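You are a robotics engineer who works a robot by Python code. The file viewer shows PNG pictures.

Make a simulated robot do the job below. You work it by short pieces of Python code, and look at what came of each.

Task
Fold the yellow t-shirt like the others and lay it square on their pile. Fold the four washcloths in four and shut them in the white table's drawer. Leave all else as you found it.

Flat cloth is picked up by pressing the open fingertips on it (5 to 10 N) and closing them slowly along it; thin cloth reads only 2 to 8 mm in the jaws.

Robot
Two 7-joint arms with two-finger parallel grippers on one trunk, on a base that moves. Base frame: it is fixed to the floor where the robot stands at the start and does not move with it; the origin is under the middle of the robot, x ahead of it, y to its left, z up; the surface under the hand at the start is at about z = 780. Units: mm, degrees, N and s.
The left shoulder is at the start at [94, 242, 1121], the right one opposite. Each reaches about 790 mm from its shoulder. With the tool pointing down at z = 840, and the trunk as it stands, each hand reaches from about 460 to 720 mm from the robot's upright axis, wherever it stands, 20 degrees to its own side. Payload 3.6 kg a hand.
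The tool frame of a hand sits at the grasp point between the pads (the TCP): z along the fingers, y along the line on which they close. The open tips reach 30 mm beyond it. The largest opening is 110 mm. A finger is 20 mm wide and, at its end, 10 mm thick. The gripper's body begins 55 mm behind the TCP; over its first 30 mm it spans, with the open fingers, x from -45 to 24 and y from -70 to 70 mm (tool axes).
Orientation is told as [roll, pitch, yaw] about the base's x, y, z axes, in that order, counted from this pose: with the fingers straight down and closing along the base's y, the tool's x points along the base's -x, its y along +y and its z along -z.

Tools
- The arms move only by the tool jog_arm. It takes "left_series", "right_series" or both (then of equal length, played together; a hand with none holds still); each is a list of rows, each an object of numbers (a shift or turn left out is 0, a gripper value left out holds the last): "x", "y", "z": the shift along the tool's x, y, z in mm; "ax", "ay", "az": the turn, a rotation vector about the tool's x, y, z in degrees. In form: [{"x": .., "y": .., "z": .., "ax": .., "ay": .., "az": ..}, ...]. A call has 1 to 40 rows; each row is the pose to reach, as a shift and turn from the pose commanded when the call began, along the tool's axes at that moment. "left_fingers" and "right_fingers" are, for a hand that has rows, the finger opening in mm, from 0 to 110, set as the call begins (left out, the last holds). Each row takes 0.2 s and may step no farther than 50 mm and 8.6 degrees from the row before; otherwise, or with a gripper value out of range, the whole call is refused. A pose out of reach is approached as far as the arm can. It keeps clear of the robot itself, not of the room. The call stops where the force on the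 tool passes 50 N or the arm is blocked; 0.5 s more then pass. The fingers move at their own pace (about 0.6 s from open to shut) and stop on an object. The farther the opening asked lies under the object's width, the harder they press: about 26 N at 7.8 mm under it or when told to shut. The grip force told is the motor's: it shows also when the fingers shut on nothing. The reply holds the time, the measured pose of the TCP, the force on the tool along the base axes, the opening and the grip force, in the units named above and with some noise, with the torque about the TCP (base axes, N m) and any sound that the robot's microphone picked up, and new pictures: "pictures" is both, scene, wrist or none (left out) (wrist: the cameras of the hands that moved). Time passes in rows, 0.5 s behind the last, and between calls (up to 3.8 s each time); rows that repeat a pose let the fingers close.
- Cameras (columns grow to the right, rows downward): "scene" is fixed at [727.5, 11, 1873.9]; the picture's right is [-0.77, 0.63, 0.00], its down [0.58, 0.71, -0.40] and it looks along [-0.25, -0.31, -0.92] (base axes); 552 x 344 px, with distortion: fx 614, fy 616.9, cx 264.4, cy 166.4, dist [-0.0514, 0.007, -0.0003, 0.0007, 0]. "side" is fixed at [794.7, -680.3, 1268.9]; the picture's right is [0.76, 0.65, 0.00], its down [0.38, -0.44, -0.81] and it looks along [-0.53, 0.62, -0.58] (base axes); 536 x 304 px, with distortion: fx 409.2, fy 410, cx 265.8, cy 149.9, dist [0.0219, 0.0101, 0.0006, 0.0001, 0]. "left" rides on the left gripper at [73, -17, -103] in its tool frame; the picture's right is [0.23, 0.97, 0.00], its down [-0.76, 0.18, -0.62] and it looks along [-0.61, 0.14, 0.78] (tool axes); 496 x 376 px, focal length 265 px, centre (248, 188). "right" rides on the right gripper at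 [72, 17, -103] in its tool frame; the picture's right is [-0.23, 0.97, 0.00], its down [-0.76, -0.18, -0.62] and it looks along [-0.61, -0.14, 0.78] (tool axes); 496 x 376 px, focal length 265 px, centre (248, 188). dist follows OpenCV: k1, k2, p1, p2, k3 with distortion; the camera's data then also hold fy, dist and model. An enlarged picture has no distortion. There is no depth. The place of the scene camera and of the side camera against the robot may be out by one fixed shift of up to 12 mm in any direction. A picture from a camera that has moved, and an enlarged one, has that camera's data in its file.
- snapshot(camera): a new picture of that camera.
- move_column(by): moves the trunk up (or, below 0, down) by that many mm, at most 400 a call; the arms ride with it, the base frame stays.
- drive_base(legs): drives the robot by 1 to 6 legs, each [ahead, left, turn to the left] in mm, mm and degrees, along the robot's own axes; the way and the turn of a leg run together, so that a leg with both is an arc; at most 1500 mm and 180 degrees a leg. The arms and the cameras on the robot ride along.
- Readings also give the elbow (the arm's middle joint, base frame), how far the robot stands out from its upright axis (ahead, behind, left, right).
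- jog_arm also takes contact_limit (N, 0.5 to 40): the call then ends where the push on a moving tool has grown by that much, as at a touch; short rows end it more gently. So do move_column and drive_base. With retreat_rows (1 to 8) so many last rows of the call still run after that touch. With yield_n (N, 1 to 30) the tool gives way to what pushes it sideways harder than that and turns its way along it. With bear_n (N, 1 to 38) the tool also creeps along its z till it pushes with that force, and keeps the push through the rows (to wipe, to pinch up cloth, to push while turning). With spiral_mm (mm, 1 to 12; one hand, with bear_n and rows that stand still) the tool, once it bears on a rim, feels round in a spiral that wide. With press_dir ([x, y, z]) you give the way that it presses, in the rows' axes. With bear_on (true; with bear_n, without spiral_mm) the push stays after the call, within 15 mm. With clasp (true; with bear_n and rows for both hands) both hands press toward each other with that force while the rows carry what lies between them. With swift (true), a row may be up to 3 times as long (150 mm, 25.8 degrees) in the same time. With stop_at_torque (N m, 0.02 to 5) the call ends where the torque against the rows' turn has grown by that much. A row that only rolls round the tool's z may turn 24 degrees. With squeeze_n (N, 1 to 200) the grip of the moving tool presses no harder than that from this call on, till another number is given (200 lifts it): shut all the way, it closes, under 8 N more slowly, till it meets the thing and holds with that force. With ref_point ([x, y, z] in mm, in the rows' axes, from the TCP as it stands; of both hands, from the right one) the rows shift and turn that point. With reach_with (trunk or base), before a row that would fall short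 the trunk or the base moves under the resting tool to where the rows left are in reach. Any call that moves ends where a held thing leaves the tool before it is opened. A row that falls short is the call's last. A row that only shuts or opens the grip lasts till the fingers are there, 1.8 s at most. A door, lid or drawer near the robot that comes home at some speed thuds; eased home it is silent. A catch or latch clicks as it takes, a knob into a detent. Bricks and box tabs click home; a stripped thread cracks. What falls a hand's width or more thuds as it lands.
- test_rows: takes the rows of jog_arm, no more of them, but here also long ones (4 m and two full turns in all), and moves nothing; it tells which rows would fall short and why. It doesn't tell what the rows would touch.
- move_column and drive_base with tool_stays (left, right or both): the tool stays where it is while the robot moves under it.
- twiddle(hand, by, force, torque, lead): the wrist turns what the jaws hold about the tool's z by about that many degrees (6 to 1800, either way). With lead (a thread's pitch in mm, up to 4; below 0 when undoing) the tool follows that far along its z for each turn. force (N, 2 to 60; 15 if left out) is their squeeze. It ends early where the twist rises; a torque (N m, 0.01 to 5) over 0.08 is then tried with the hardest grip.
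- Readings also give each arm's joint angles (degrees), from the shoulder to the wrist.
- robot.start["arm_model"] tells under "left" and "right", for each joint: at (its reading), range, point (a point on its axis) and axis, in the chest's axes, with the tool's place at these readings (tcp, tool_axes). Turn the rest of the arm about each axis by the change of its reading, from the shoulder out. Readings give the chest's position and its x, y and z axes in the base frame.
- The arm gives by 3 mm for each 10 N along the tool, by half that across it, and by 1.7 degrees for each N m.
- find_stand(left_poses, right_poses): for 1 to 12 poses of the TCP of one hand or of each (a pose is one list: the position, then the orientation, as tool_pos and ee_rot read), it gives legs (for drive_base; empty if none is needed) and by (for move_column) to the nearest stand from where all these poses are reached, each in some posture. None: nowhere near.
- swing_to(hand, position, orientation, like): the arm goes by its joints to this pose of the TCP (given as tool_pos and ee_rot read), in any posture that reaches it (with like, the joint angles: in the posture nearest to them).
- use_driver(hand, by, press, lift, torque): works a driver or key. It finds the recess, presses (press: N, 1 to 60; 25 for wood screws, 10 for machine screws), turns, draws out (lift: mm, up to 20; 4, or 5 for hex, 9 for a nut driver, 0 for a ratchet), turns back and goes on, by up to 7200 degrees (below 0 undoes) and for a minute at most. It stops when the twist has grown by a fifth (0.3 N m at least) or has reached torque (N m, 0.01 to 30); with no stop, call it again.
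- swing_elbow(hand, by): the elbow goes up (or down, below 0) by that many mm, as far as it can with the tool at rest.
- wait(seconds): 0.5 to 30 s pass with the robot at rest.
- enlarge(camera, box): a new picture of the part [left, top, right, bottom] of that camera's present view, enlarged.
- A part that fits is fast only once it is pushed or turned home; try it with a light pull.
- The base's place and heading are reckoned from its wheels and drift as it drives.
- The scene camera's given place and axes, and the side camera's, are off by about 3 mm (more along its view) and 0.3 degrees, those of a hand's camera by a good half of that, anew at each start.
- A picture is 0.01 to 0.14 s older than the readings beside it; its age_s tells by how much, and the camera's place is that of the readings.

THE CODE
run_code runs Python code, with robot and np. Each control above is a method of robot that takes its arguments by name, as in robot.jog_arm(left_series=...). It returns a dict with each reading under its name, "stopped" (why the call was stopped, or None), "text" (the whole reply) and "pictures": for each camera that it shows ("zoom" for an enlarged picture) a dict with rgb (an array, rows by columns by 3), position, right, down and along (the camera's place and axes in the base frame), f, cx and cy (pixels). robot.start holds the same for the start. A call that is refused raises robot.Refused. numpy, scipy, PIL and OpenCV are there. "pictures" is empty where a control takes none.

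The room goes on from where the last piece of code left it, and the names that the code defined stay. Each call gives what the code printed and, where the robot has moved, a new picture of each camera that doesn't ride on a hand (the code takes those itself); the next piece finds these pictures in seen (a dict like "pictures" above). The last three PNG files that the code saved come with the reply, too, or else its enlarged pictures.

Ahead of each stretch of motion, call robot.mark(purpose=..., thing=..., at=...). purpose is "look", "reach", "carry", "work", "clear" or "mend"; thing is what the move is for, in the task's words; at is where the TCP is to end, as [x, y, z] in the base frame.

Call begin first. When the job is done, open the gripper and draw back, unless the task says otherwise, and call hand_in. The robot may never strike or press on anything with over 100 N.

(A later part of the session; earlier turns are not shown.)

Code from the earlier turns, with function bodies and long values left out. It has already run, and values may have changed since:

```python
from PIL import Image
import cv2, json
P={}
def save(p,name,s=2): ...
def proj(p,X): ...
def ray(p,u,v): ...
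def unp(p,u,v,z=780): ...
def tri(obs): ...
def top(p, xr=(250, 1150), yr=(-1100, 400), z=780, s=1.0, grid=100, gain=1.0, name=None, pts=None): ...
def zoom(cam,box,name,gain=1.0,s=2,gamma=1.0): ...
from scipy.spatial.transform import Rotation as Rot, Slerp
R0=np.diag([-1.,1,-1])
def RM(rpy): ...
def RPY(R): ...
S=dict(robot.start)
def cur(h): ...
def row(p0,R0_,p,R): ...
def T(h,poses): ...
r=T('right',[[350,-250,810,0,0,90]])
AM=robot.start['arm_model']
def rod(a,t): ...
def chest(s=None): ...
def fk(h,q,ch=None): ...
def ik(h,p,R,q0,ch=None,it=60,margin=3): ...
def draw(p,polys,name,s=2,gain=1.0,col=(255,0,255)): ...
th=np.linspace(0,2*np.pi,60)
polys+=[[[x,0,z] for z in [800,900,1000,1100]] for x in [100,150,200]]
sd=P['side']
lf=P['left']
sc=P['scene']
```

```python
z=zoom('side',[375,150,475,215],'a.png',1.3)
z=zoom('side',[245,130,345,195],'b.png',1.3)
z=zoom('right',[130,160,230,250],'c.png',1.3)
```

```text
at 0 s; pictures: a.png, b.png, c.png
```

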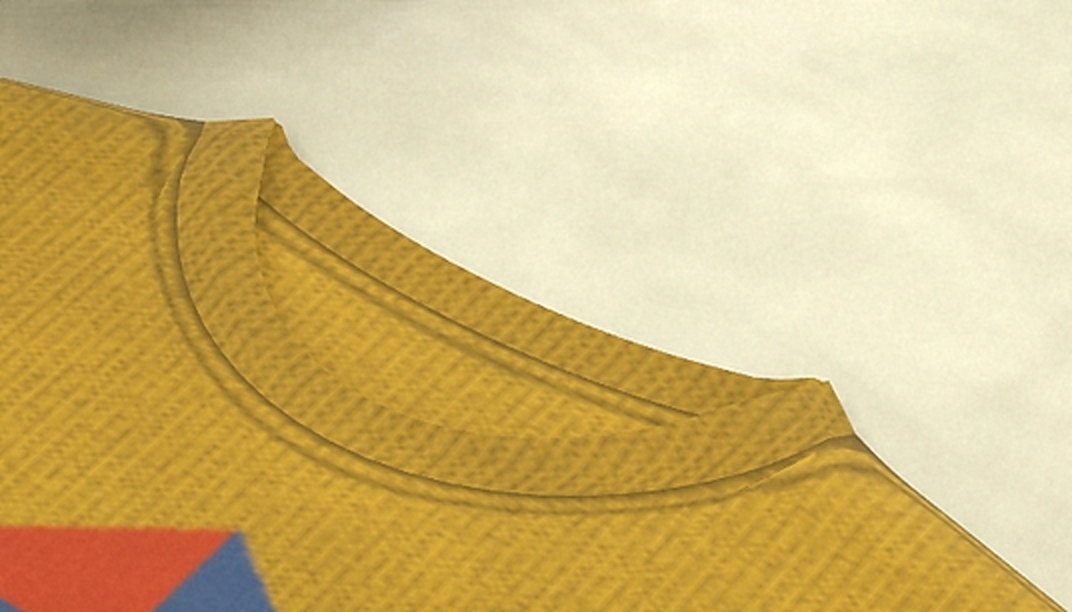

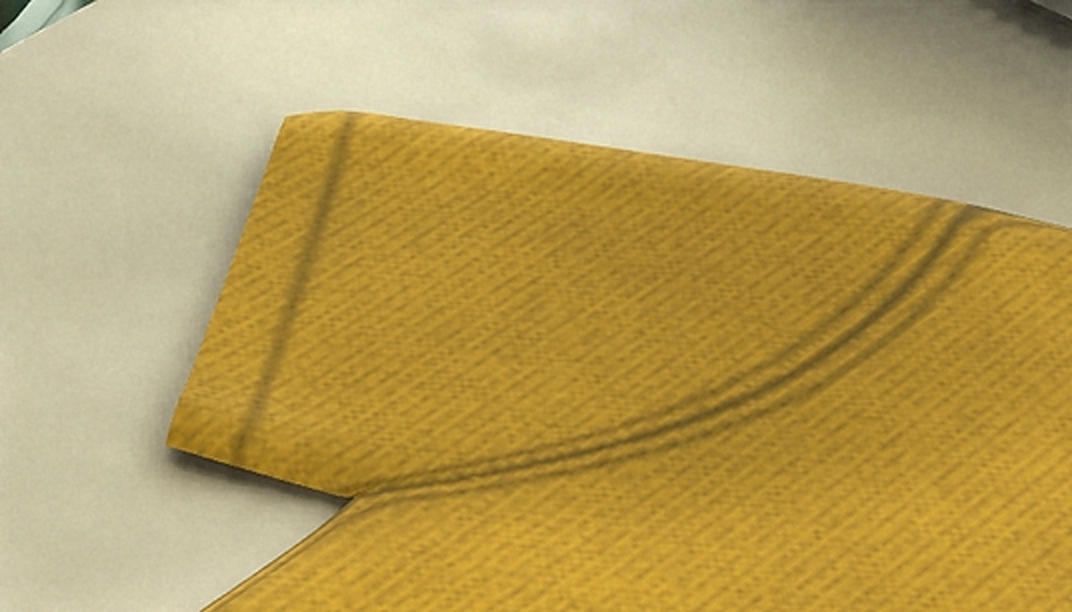

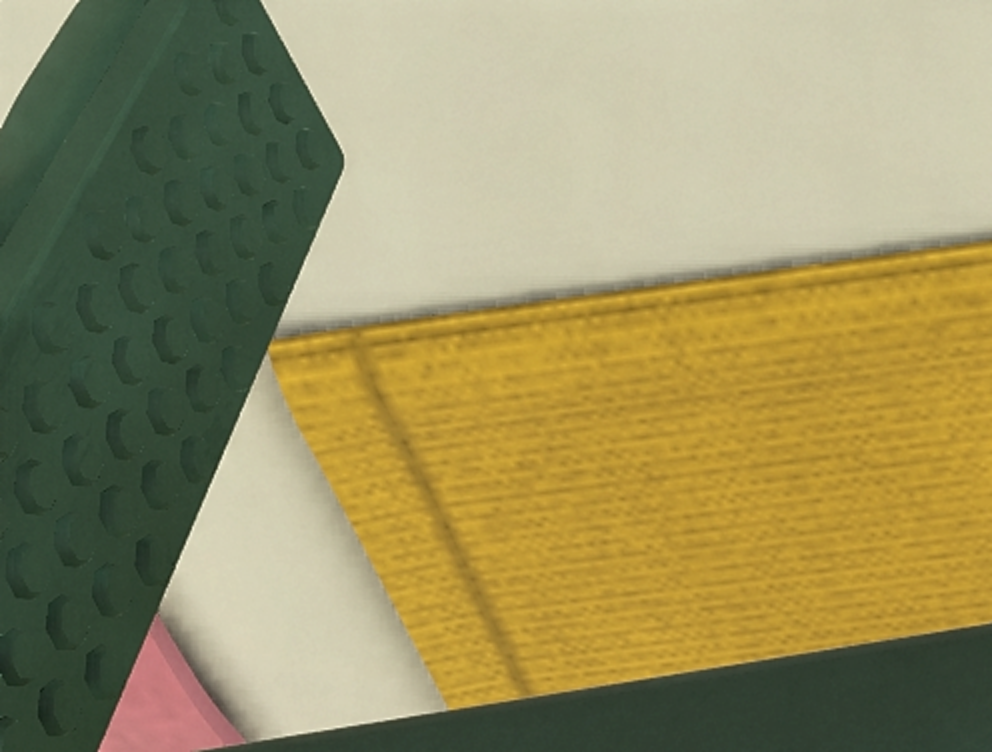

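```python
z=zoom('right',[400,65,496,138],'a.png',1.3)
z=zoom('side',[110,255,190,304],'b.png',1.3)
z=zoom('left',[20,0,110,70],'c.png',1.5)
```

```text
at 0 s; pictures: a.png, b.png, c.png
```

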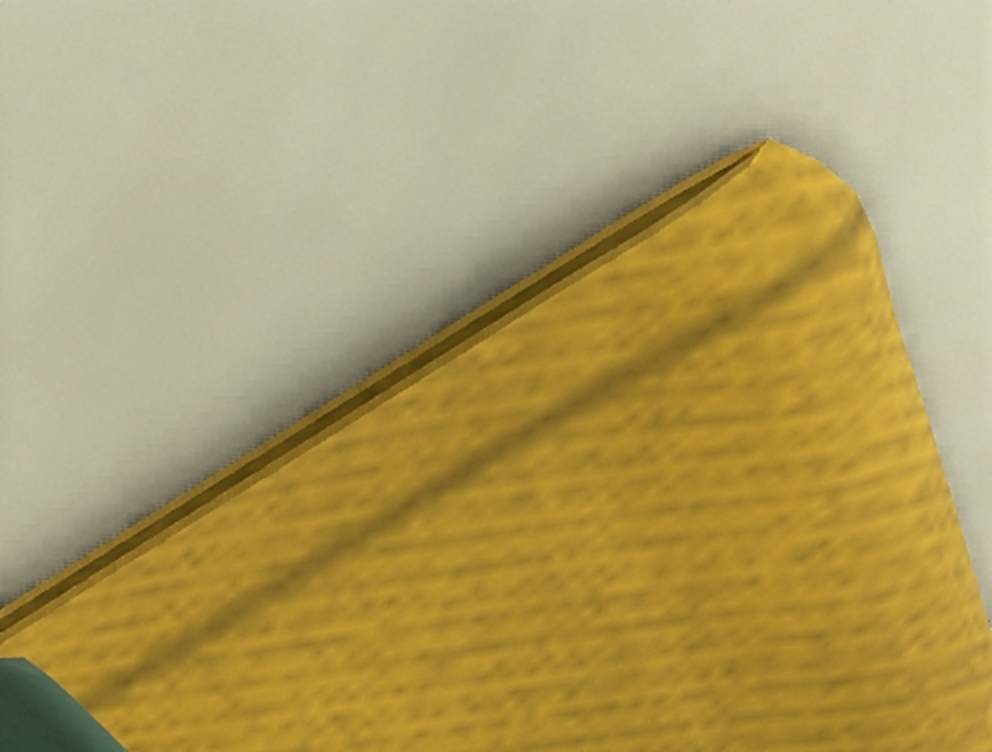

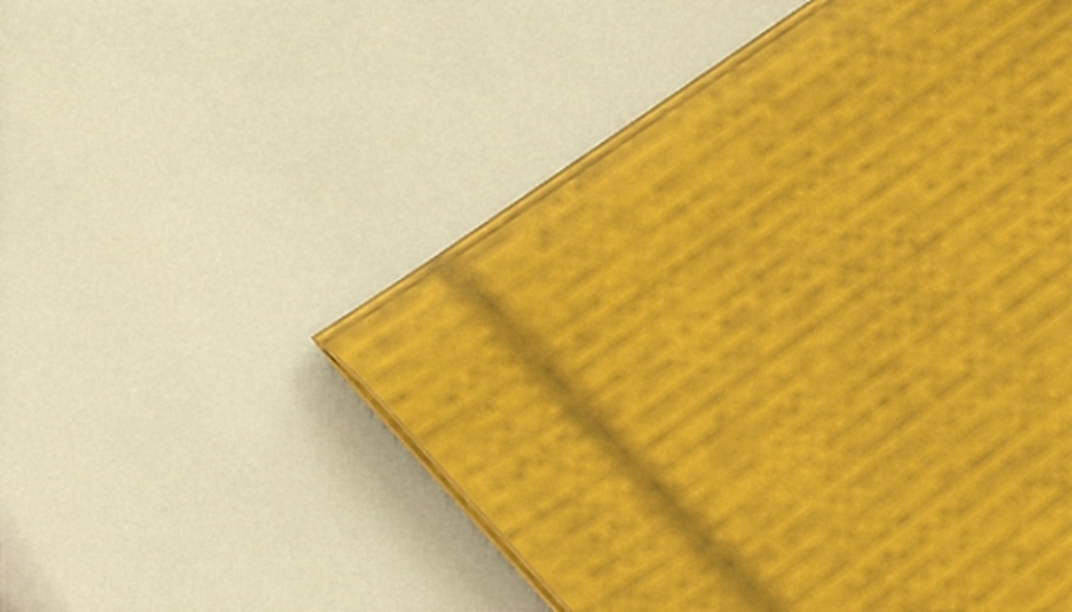

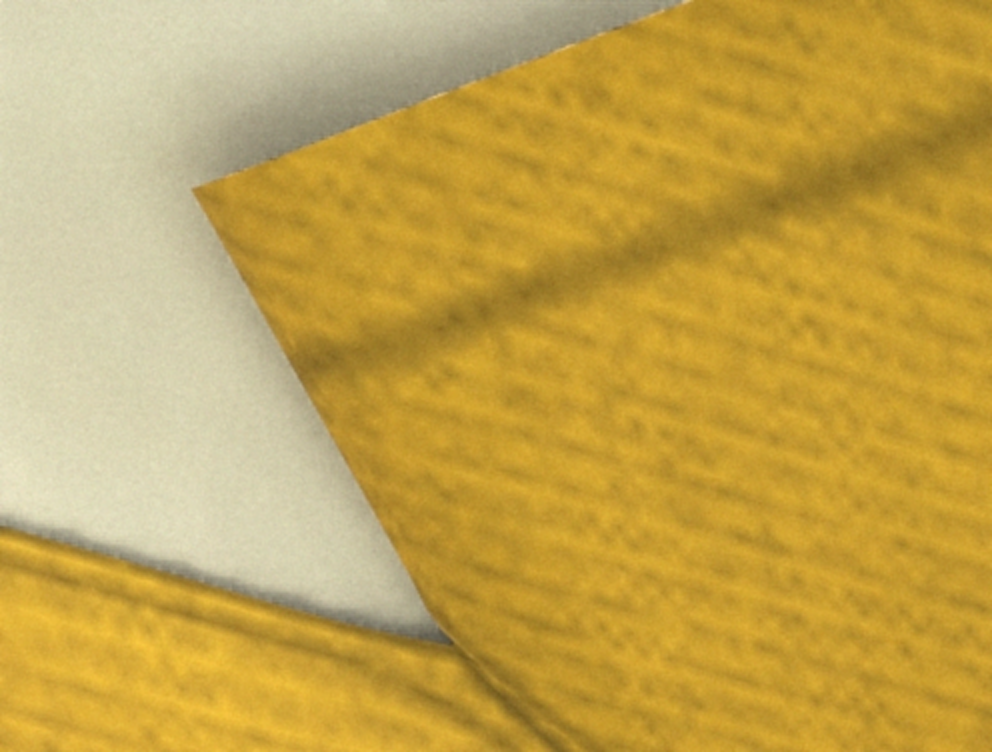

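```python
ims=[top(P[c],xr=(300,720),yr=(-600,0),z=784,s=1.1,grid=50,gain=g) for c,g in [('scene',1.6),('side',1.1),('left',1.3),('right',1.1)]]
Image.fromarray(np.vstack([np.hstack(ims[:2]),np.hstack(ims[2:])])).save('a.png')
def ymask(im):
    hsv=cv2.cvtColor(im,cv2.COLOR_RGB2HSV)
    return ((hsv[...,0]>14)&(hsv[...,0]<30)&(hsv[...,1]>140)&(hsv[...,2]>50)).astype(np.uint8)
out=np.zeros((1400,1400,3),np.uint8)
for c,col in [('scene',(255,0,0)),('side',(0,255,0)),('left',(0,160,255)),('right',(255,255,255))]:
    m=ymask(top(P[c],xr=(250,950),yr=(-650,50),z=784,s=2,grid=0))
    cs,_=cv2.findContours(m,cv2.RETR_EXTERNAL,cv2.CHAIN_APPROX_NONE)
    c0=max(cs,key=cv2.contourArea);cv2.drawContours(out,[c0],-1,col,1)
    ap=cv2.approxPolyDP(c0,6,True)[:,0]
    print(c,[(round(950-q[1]/2),round(50-q[0]/2)) for q in ap])
Image.fromarray(out).save('b.png')
```

```text
scene [(785, -552), (805, -264), (809, -259), (840, -276), (849, -264), (574, -41), (558, -50), (460, -82), (361, -132), (349, -142), (348, -152), (400, -246), (440, -236), (424, -528)]
side [(838, -126), (787, -96), (705, -61), (696, -46), (674, -56), (636, -59), (597, -50), (578, -38), (564, -52), (478, -76), (356, -136), (348, -149), (398, -242), (408, -244), (434, -236), (440, -238), (422, -528), (470, -532), (854, -198)]
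left [(694, -364), (691, -316), (650, -286), (646, -262), (635, -262), (634, -295), (626, -294), (556, -233), (524, -211), (516, -202), (514, -189), (482, -166), (476, -154), (480, -140), (520, -140), (602, -176), (631, -152), (650, -166), (648, -60), (613, -56), (578, -40), (559, -52), (472, -79), (369, -130), (386, -202), (409, -243), (446, -232), (443, -287)]
right [(440, -536), (523, -542), (530, -538), (531, -544), (532, -528), (529, -536), (528, -530), (532, -518), (527, -512), (532, -505), (532, -456), (528, -462), (532, -446), (527, -452), (532, -437), (527, -441), (532, -427), (532, -388), (527, -393), (532, -378), (531, -359), (527, -364), (528, -348), (529, -358), (531, -331), (528, -337), (531, -323), (527, -328), (531, -305), (530, -219), (528, -224), (524, -220), (527, -218), (456, -250), (452, -256), (436, -530)]
at 0 s; pictures: a.png, b.png
```

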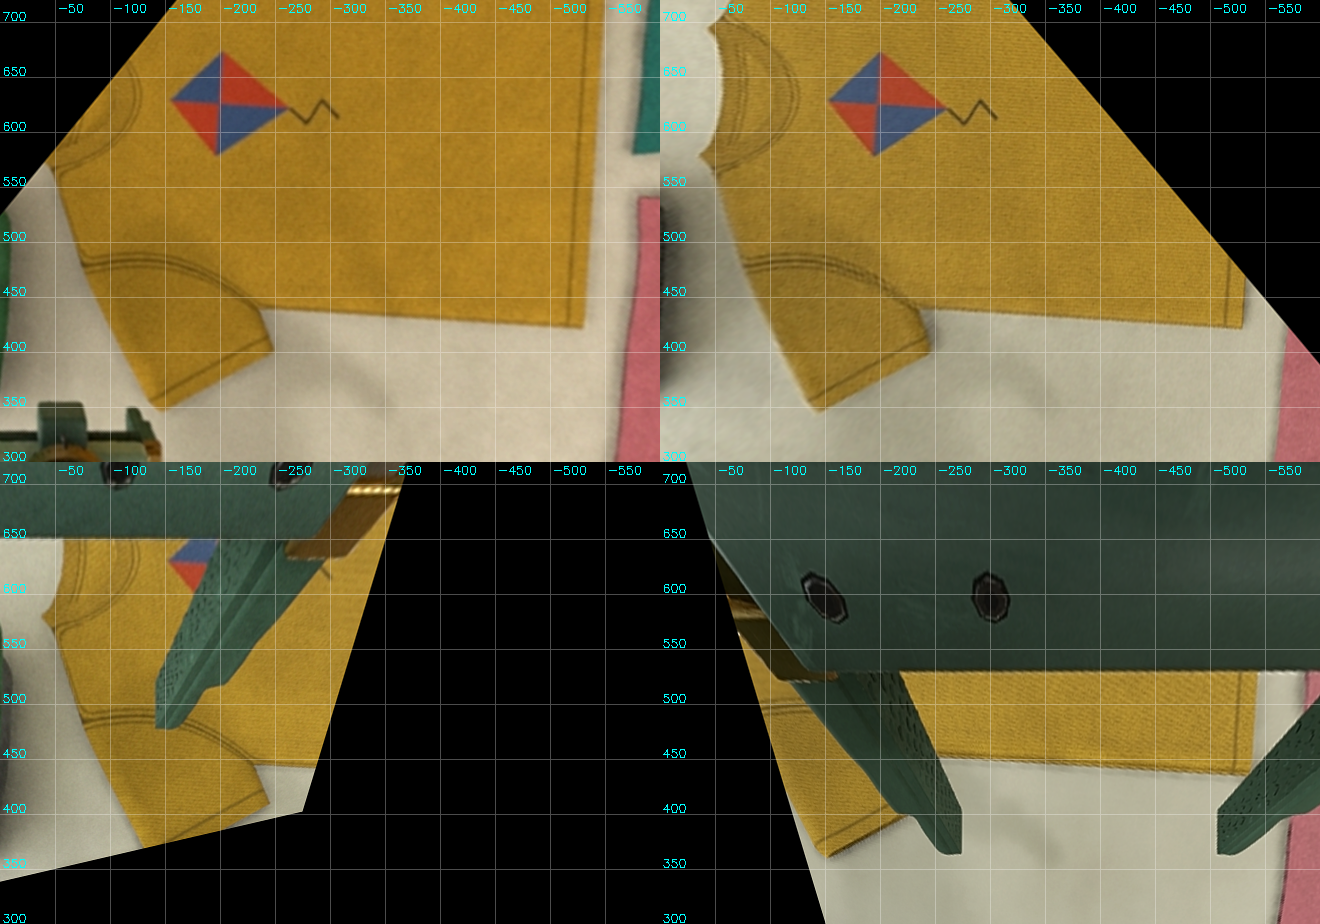

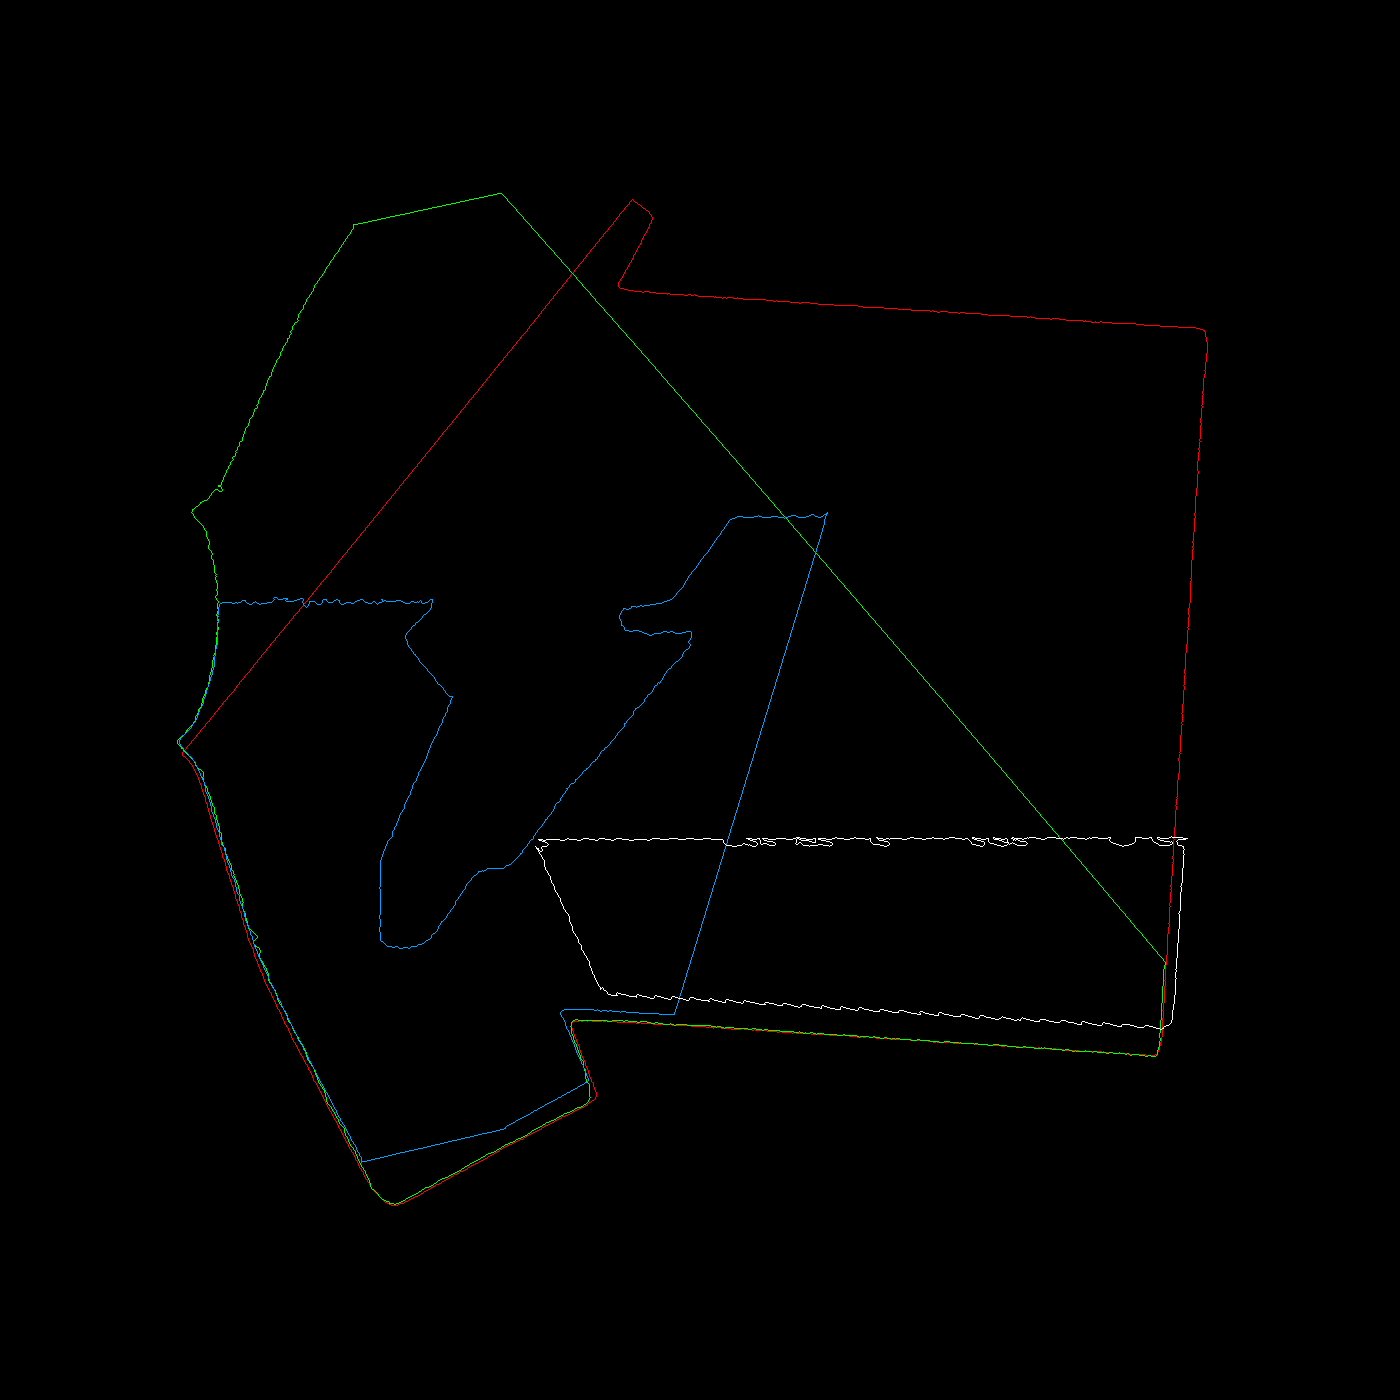

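```python
from scipy.interpolate import PchipInterpolator
A=np.radians(-3.55); RT=np.array([[np.cos(A),-np.sin(A),0],[np.sin(A),np.cos(A),0],[0,0,1]])
def B(q): return RT@np.asarray(q,float)      # table -> base
def U(q): return RT.T@np.asarray(q,float)    # base -> table
def Rz(a): return rod([0,0,1],np.radians(a))
def Ry(a): return rod([0,1,0],np.radians(a))
def Rx(a): return rod([1,0,0],np.radians(a))
def OR(yaw,tu=0,tv=0):
    # table-frame orientation; tu: fingers lean to +u, tv: fingers lean to +v
    return Rx(tv)@Ry(-tu)@Rz(yaw)@R0
def curT(h):
    p,R=cur(h);return U(p),RT.T@R
def topT(p,ur=(250,950),vr=(-650,300),z=784,**k):
    q=dict(p)
    for key in ['position','right','down','along']: q[key]=U(p[key])
    return top(q,xr=ur,yr=vr,z=z,**k)
def show(r):
    keys=['stopped','time']
    print('t',r.get('time'),'stopped:',r.get('stopped'))
    for h in ['left','right']:
        if h+'_tool_pos' in r:
            print(' ',h,'uvz',U(r[h+'_tool_pos']).round(1),'rpy',r[h+'_ee_rot'],'F',r[h+'_contact_force'],'w',r[h+'_gripper_width'],'g',r[h+'_finger_force'],'q',np.round(r[h+'_joint angles']).astype(int).tolist())
    for k,v in r.items():
        if k not in robot.start: print('  ',k,':',v)
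LOG=[]
def upd(r,quiet=False):
    S.update({k:v for k,v in r.items() if k!='pictures'}); LOG.append(r['text'])
    for c,p in r.get('pictures',{}).items(): P[c]=p
    if not quiet: show(r)
    return r
def path(ways,step=35,astep=7.5,n=None,ease=True):
    # ways: {hand:[(p,R),...]} table frame, first entry = start; equal lengths
    hs=list(ways);K=len(ways[hs[0]])
    d=[max(max(np.linalg.norm(np.array(ways[h][i+1][0],float)-ways[h][i][0])/step,np.degrees(Rot.from_matrix(ways[h][i][1].T@ways[h][i+1][1]).magnitude())/astep) for h in hs) for i in range(K-1)]
    t=np.r_[0,np.cumsum(np.maximum(d,.05))]
    N=n or max(1,int(np.ceil(t[-1]))+(1 if ease and t[-1]>3 else 0))
    while True:
        w=np.ones(N)
        if ease and N>3: w[0]=.55;w[-1]=.5
        ts=np.minimum(np.cumsum(w)/w.sum()*t[-1],t[-1])
        out={};ok=True
        for h in hs:
            ps=PchipInterpolator(t,np.array([w_[0] for w_ in ways[h]],float))(ts)
            Rs=Slerp(t,Rot.from_matrix(np.array([w_[1] for w_ in ways[h]])))(ts).as_matrix()
            out[h]=list(zip(ps,Rs))
            pp=np.vstack([ways[h][0][0],ps]);RR=Rot.from_matrix(np.concatenate([[ways[h][0][1]],Rs]))
            if np.linalg.norm(np.diff(pp,axis=0),axis=1).max()>49 or np.degrees((RR[:-1].inv()*RR[1:]).magnitude()).max()>8.45: ok=False
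        if ok:return out
        N+=1
def series(pa):
    out={}
    for h,l in pa.items():
        p0,r0=curT(h); out[h+'_series']=[row(p0,r0,p,R) for p,R in l]
    return out
def plan(L=None,R=None,**k):
    ways={}
    if L is not None: ways['left']=[curT('left')]+[(np.array(p,float),r) for p,r in L]
    if R is not None: ways['right']=[curT('right')]+[(np.array(p,float),r) for p,r in R]
    return path(ways,**k)
def test(pa):
    r=robot.test_rows(**series(pa));return r['text']
def go(pa,check=True,quiet=False,**k):
    if check:
        t=test(pa)
        if 'every row is in reach' not in t: raise RuntimeError(t)
    return upd(robot.jog_arm(**series(pa),**k),quiet)
def standT():
    x,y,hd=S['robot x, y, heading'];return U([x,y,0]),hd-np.degrees(A)
def shifted(ways,stand):
    # poses as they would lie relative to the present stand, were the robot at stand=(u,v,heading)
    p,hd=standT();Rr=Rz(hd-stand[2])
    return [(p+Rr@(np.array(q,float)-[stand[0],stand[1],0]),Rr@R) for q,R in ways]
st=(70,-270,0)
def G1(v,yaw):
    return [([620,v,960],OR(yaw*.8)),([733,v,850],OR(yaw)),([733,v,810],OR(yaw)),([733,v,950],OR(yaw,10)),([745,v,1190],OR(yaw,30)),([560,v,990],OR(yaw,30)),([355,v,812],OR(yaw,30)),([330,v,900],OR(yaw,30))]
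pa=plan(L=shifted(G1(-44,90),st),R=shifted(G1(-488,-90),st),step=48,astep=8.3)
print(len(pa['left']))
def Tw(L=None,R=None):
    d={}
    if L is not None:d['left']=[(np.array(p,float),r) for p,r in L]
    if R is not None:d['right']=[(np.array(p,float),r) for p,r in R]
    return test(d)
print(Tw(shifted(G1(-44,90),st),shifted(G1(-488,-90),st)))
print('leg foot',U(unp(P['right'],67,48,0)))
for u_,v_ in [(20,67),(105,46)]:
    for z in [680,710,740]: print('handle',z,U(unp(P['right'],u_,v_,z)).round())
```

```text
46
left hand would fall short: row 7, 8 (row 7: joint 4 at its end (1 is at the shoulder); short by 192.0 mm and 0.0 degrees; the last pose is in reach with the trunk moved by 200.0 mm; with reach_with the robot looks for a place from which the rows are in reach)
right hand would fall short: row 7, 8 (row 7: joint 4, 5 at its end (1 is at the shoulder); short by 190.0 mm and 0.0 degrees; the last pose is in reach with the trunk moved by 200.0 mm; with reach_with the robot looks for a place from which the rows are in reach)
leg foot [  338.52076176 -1013.61136064     0.        ]
handle 680 [ 293. -653.  680.]
handle 710 [ 290. -628.  710.]
handle 740 [ 287. -603.  740.]
handle 680 [ 289. -529.  680.]
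handle 710 [ 286. -513.  710.]
handle 740 [ 283. -498.  740.]
at 0 s; pictures: scene, side
```

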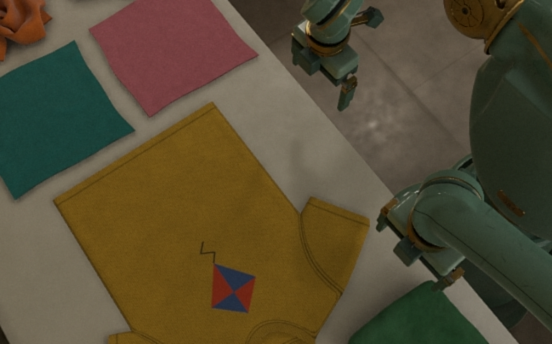

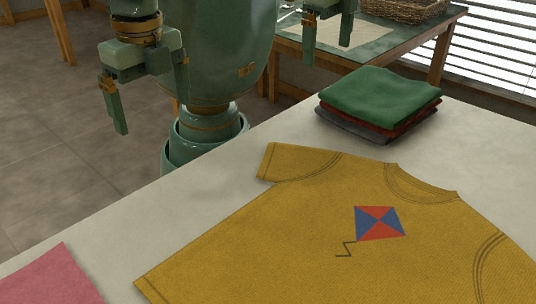

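```python
st=(30,-266,0)
def G1(v,yaw):
    return [([480,v,940],OR(yaw*.8)),([541,v,850],OR(yaw)),([541,v,810],OR(yaw)),([541,v,950],OR(yaw)),([470,v,1190],OR(yaw,10)),([640,v,990],OR(yaw,10)),([455,v,826],OR(yaw,30)),([420,v,900],OR(yaw,30))]
print(Tw(shifted(G1(-44,90),st),shifted(G1(-488,-90),st)))
```

```text
left hand would fall short: row 7, 8 (row 7: joint 3, 5 at its end (1 is at the shoulder); short by 10.0 mm and 1.0 degrees; the last pose is in reach with the trunk moved by 50.0 mm; with reach_with the robot looks for a place from which the rows are in reach)
right hand would fall short: row 7, 8 (row 7: joint 5 at its end (1 is at the shoulder); short by 11.0 mm and 1.0 degrees; the last pose is in reach with the trunk moved by 50.0 mm; with reach_with the robot looks for a place from which the rows are in reach)
at 0 s; pictures: scene, side
```

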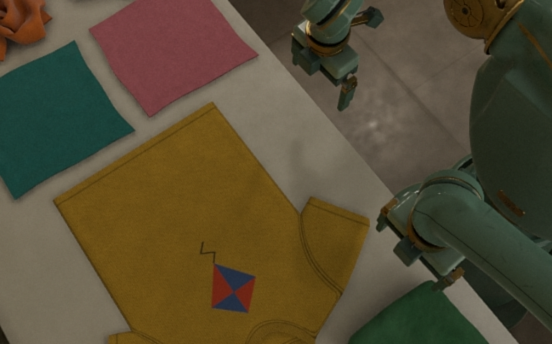

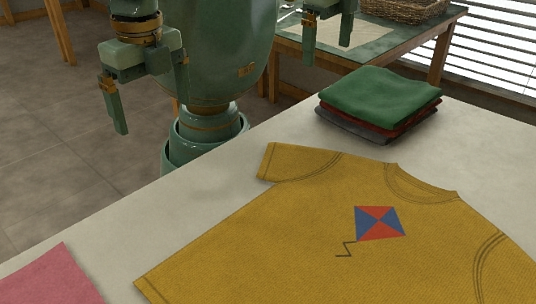

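```python
def leg_to(u,v,hd=0):
    p,h0=standT();d=np.array([u,v,0.])-p;dh=hd-h0
    loc=Rz(-(h0+dh/2))@d
    k=1 if abs(dh)<1e-3 else np.radians(dh)/2/np.sin(np.radians(dh)/2)
    return [float(loc[0]*k),float(loc[1]*k),float(dh)]
def mark(purpose,thing,at): robot.mark(purpose=purpose,thing=thing,at=[float(a) for a in B(at)])
lg=leg_to(15,-266);print(lg)
mark('reach','yellow t-shirt',[541,-44,812])
r=upd(robot.drive_base(legs=[lg]));print(standT(),S['stands out'])
def snap(*cs):
    for c in cs: P[c]=robot.snapshot(camera=c)['pictures'][c]
P0=dict(P)
snap('left','right')
save(P['right'],'a.png');save(P['left'],'b.png')
```

```text
[5.407484790701346, -265.921079867608, -3.65]
t 2.3 stopped: None
  left uvz [ 421.8 -311.5  979.5] rpy [0.2, 0.3, -3.8] F [0.1, 0.1, -0.3] w 110.2 g 0.0 q [126, 4, -105, 101, -94, 88, -115]
  right uvz [ 316.1 -637.6  953.7] rpy [-0.1, 0.0, -4.0] F [0.1, 0.2, 0.2] w 110.2 g 0.1 q [22, 123, -21, 143, -95, 70, -159]
(array([  12.19521759, -270.86462794,    0.        ]), np.float64(-0.25)) [470.0, 280.0, 310.0, 590.0]
at 2 s; pictures: scene, side, a.png, b.png
```

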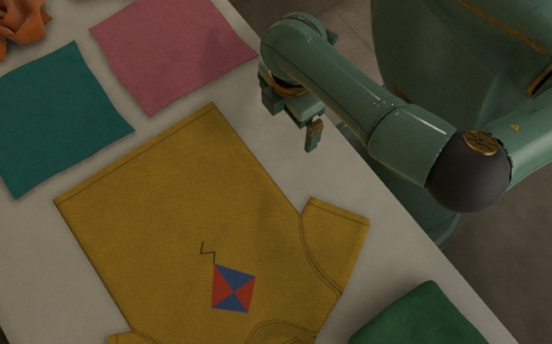

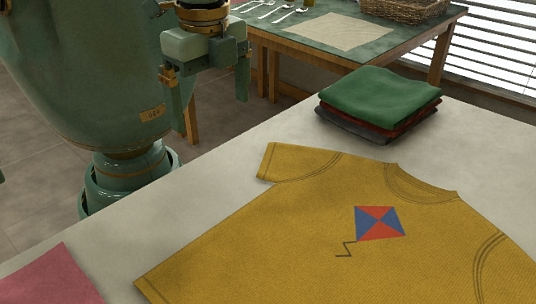

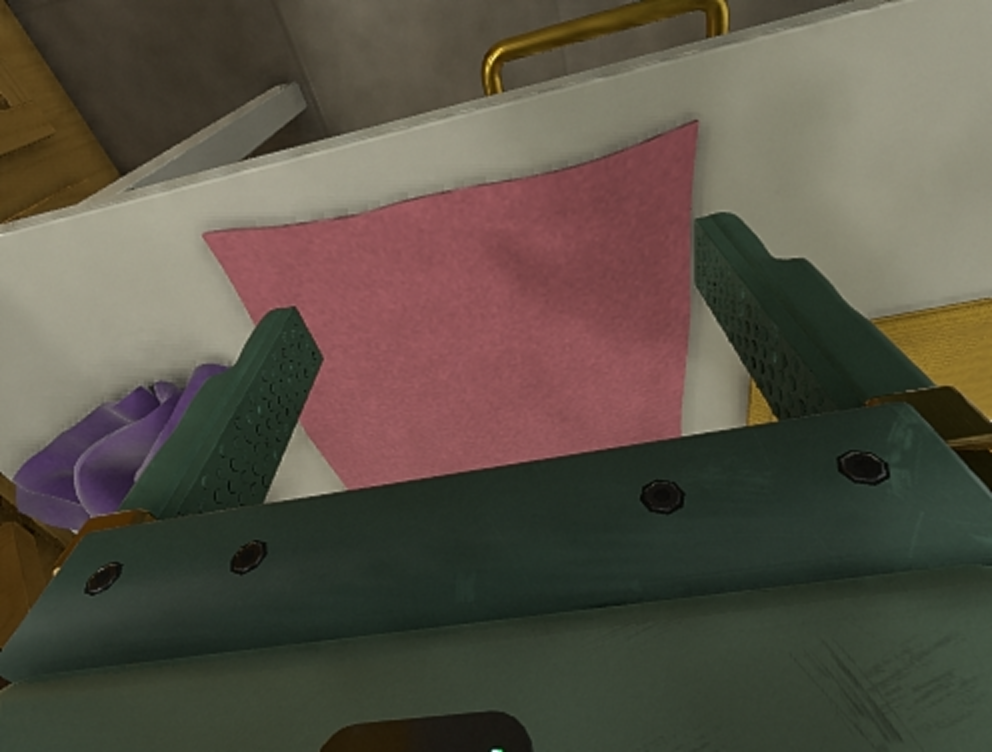

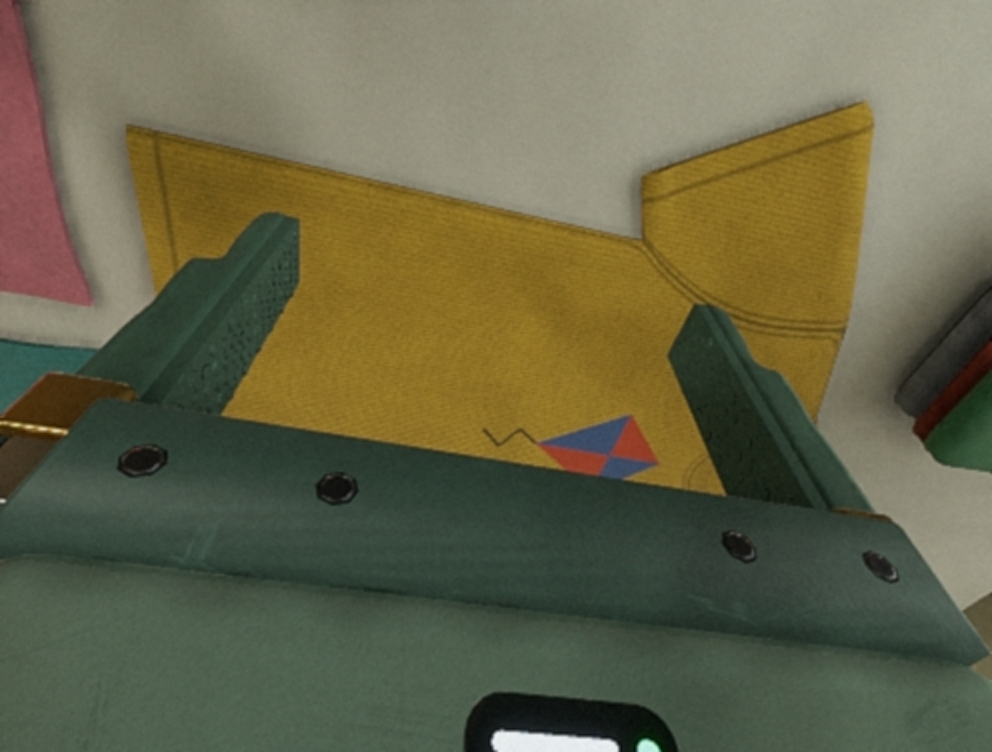

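```python
P1=dict(P)
def triT(obs):
    X,e=tri(obs);return U(X).round(1),np.round(e,1)
print('pink corner',triT([(P0['right'],71,107.5),(P1['right'],348.5,60.5)]))
print('handle L bend',triT([(P0['right'],19,64),(P1['right'],246.5,30)]))
print('leg foot',triT([(P0['right'],67,48),(P1['right'],147.5,42)]))
print('sleeve low',triT([(P0['left'],39,18),(P1['left'],321.5,88)]),'armpit',triT([(P0['left'],61,60),(P1['left'],321.5,119.5)]))
print('kite tail',triT([(P0['left'],31,176.5),(P1['left'],242,214.5)]),'kite top',triT([(P0['left'],141.5,203.5),(P1['left'],329,231.5)]))
pa=plan(L=[([525,-90,900],OR(75)),([541,-44,845],OR(90))],R=[([500,-505,900],OR(-75)),([541,-488,845],OR(-90))],step=40)
mark('reach','yellow t-shirt',[541,-44,845])
r=go(pa,left_fingers=50,right_fingers=50,pictures='both')
save(P['right'],'a.png');save(P['left'],'b.png');save(P['side'],'c.png')
```

```text
pink corner (array([ 327.5, -541.9,  782.6]), array([0.1, 0.1]))
handle L bend (array([ 288.9, -633.8,  702.1]), array([1.5, 1.5]))
leg foot (array([  336.4, -1008.8,     7.4]), array([1.5, 1.5]))
sleeve low (array([ 426.3, -223.1,  775.4]), array([0.2, 0.2])) armpit (array([ 461.7, -208.1,  774.7]), array([0.5, 0.5]))
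kite tail (array([ 640.4, -269.6,  774.6]), array([0.9, 0.9])) kite top (array([ 648.8, -116.3,  773.9]), array([0.3, 0.3]))
t 5.6 stopped: None
  left uvz [540.3 -44.4 845. ] rpy [0.3, 0.0, 86.6] F [-0.2, 0.4, 0.1] w 50.4 g 0.0 q [112, 40, -120, 97, -107, 78, -58]
  right uvz [ 541.3 -489.1  845.2] rpy [0.0, 0.1, -93.4] F [-0.1, 0.2, 0.1] w 50.4 g 0.1 q [-59, 147, 46, 97, -94, 66, -55]
   left joints allow a turn about the tool's z of : [110.0, -260.0]
   right joints allow a turn about the tool's z of : [220.0, -110.0]
at 6 s; pictures: scene, side, a.png, b.png, c.png
```

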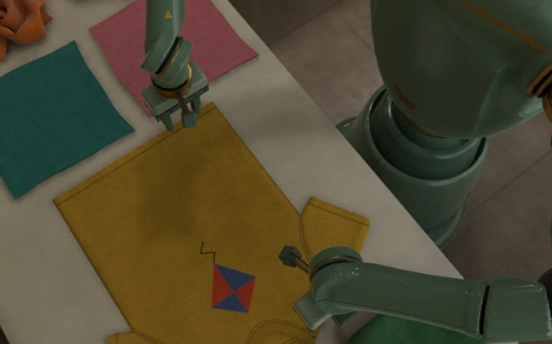

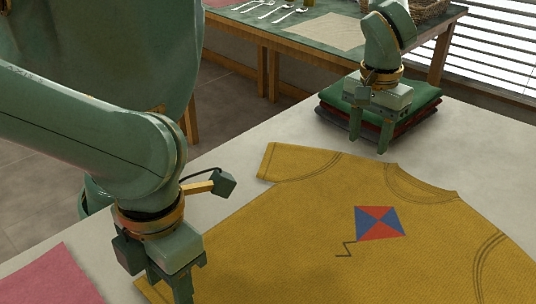

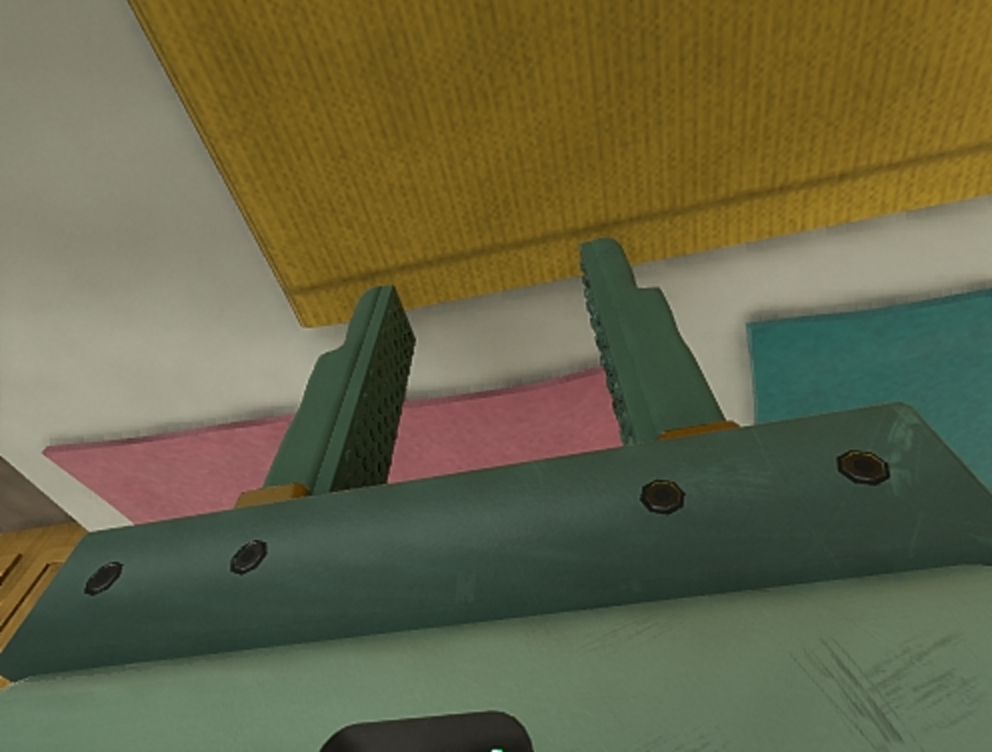

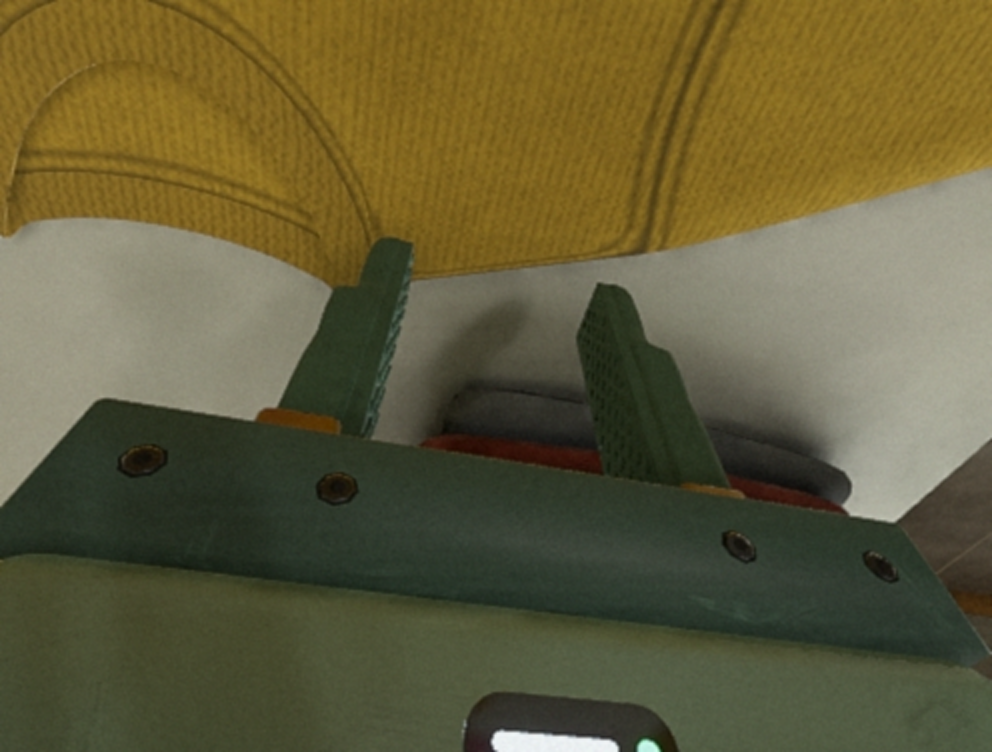

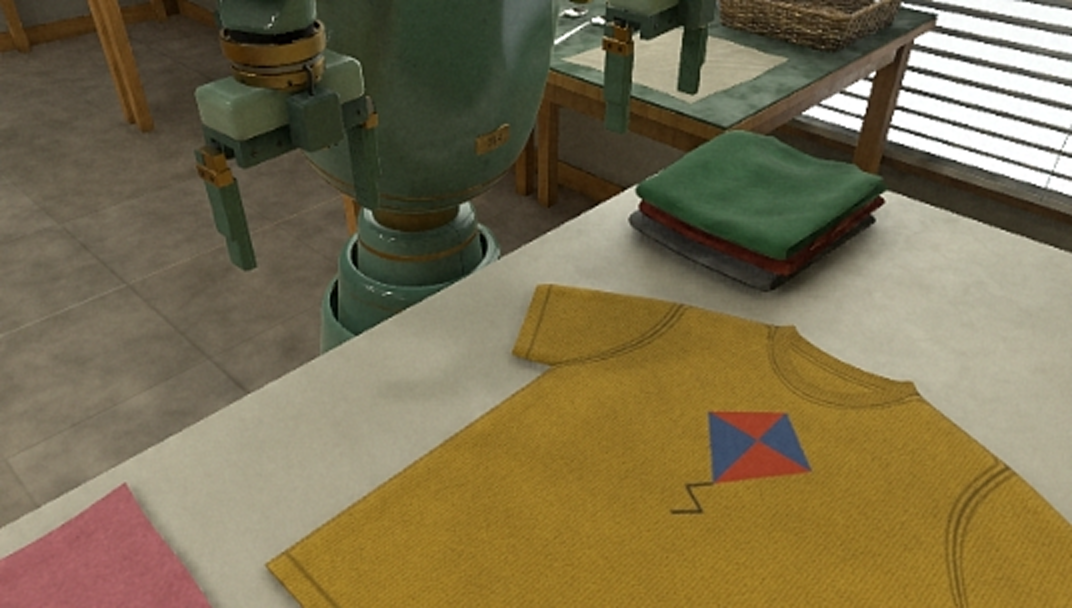

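```python
snap('side','scene')
def foot(p,R,w):
    out=[]
    for s in (1,-1):
        for x in (10,-10):
            for y in (w/2,w/2+10): out.append(np.array(p,float)+R@np.array([x,s*y,30]))
    return out
a=topT(P['left'],(430,730),(-170,50),z=782,s=2.4,grid=50,gain=1.4,pts=foot([541,-44,812],OR(90),50))
b=topT(P['right'],(430,730),(-590,-370),z=782,s=2.4,grid=50,gain=1.4,pts=foot([541,-488,812],OR(-90),50))
Image.fromarray(np.hstack([a,b])).save('a.png')
pts=[[B(q)] for h in ['left','right'] for q in foot(*curT(h),50)]
draw(P['side'],pts,'b.png',2.5,1.2);draw(P['scene'],pts,'c.png',2.4,1.6)
def G1(v,yaw):
    return [([541,v,810],OR(yaw)),([541,v,950],OR(yaw)),([490,v,1190],OR(yaw,10)),([660,v,990],OR(yaw,15)),([485,v,826],OR(yaw,30)),([450,v,900],OR(yaw,30))]
print(Tw(G1(-44,90),G1(-488,-90)))
```

```text
every row is in reach
at 6 s; pictures: scene, side, a.png, b.png, c.png
```

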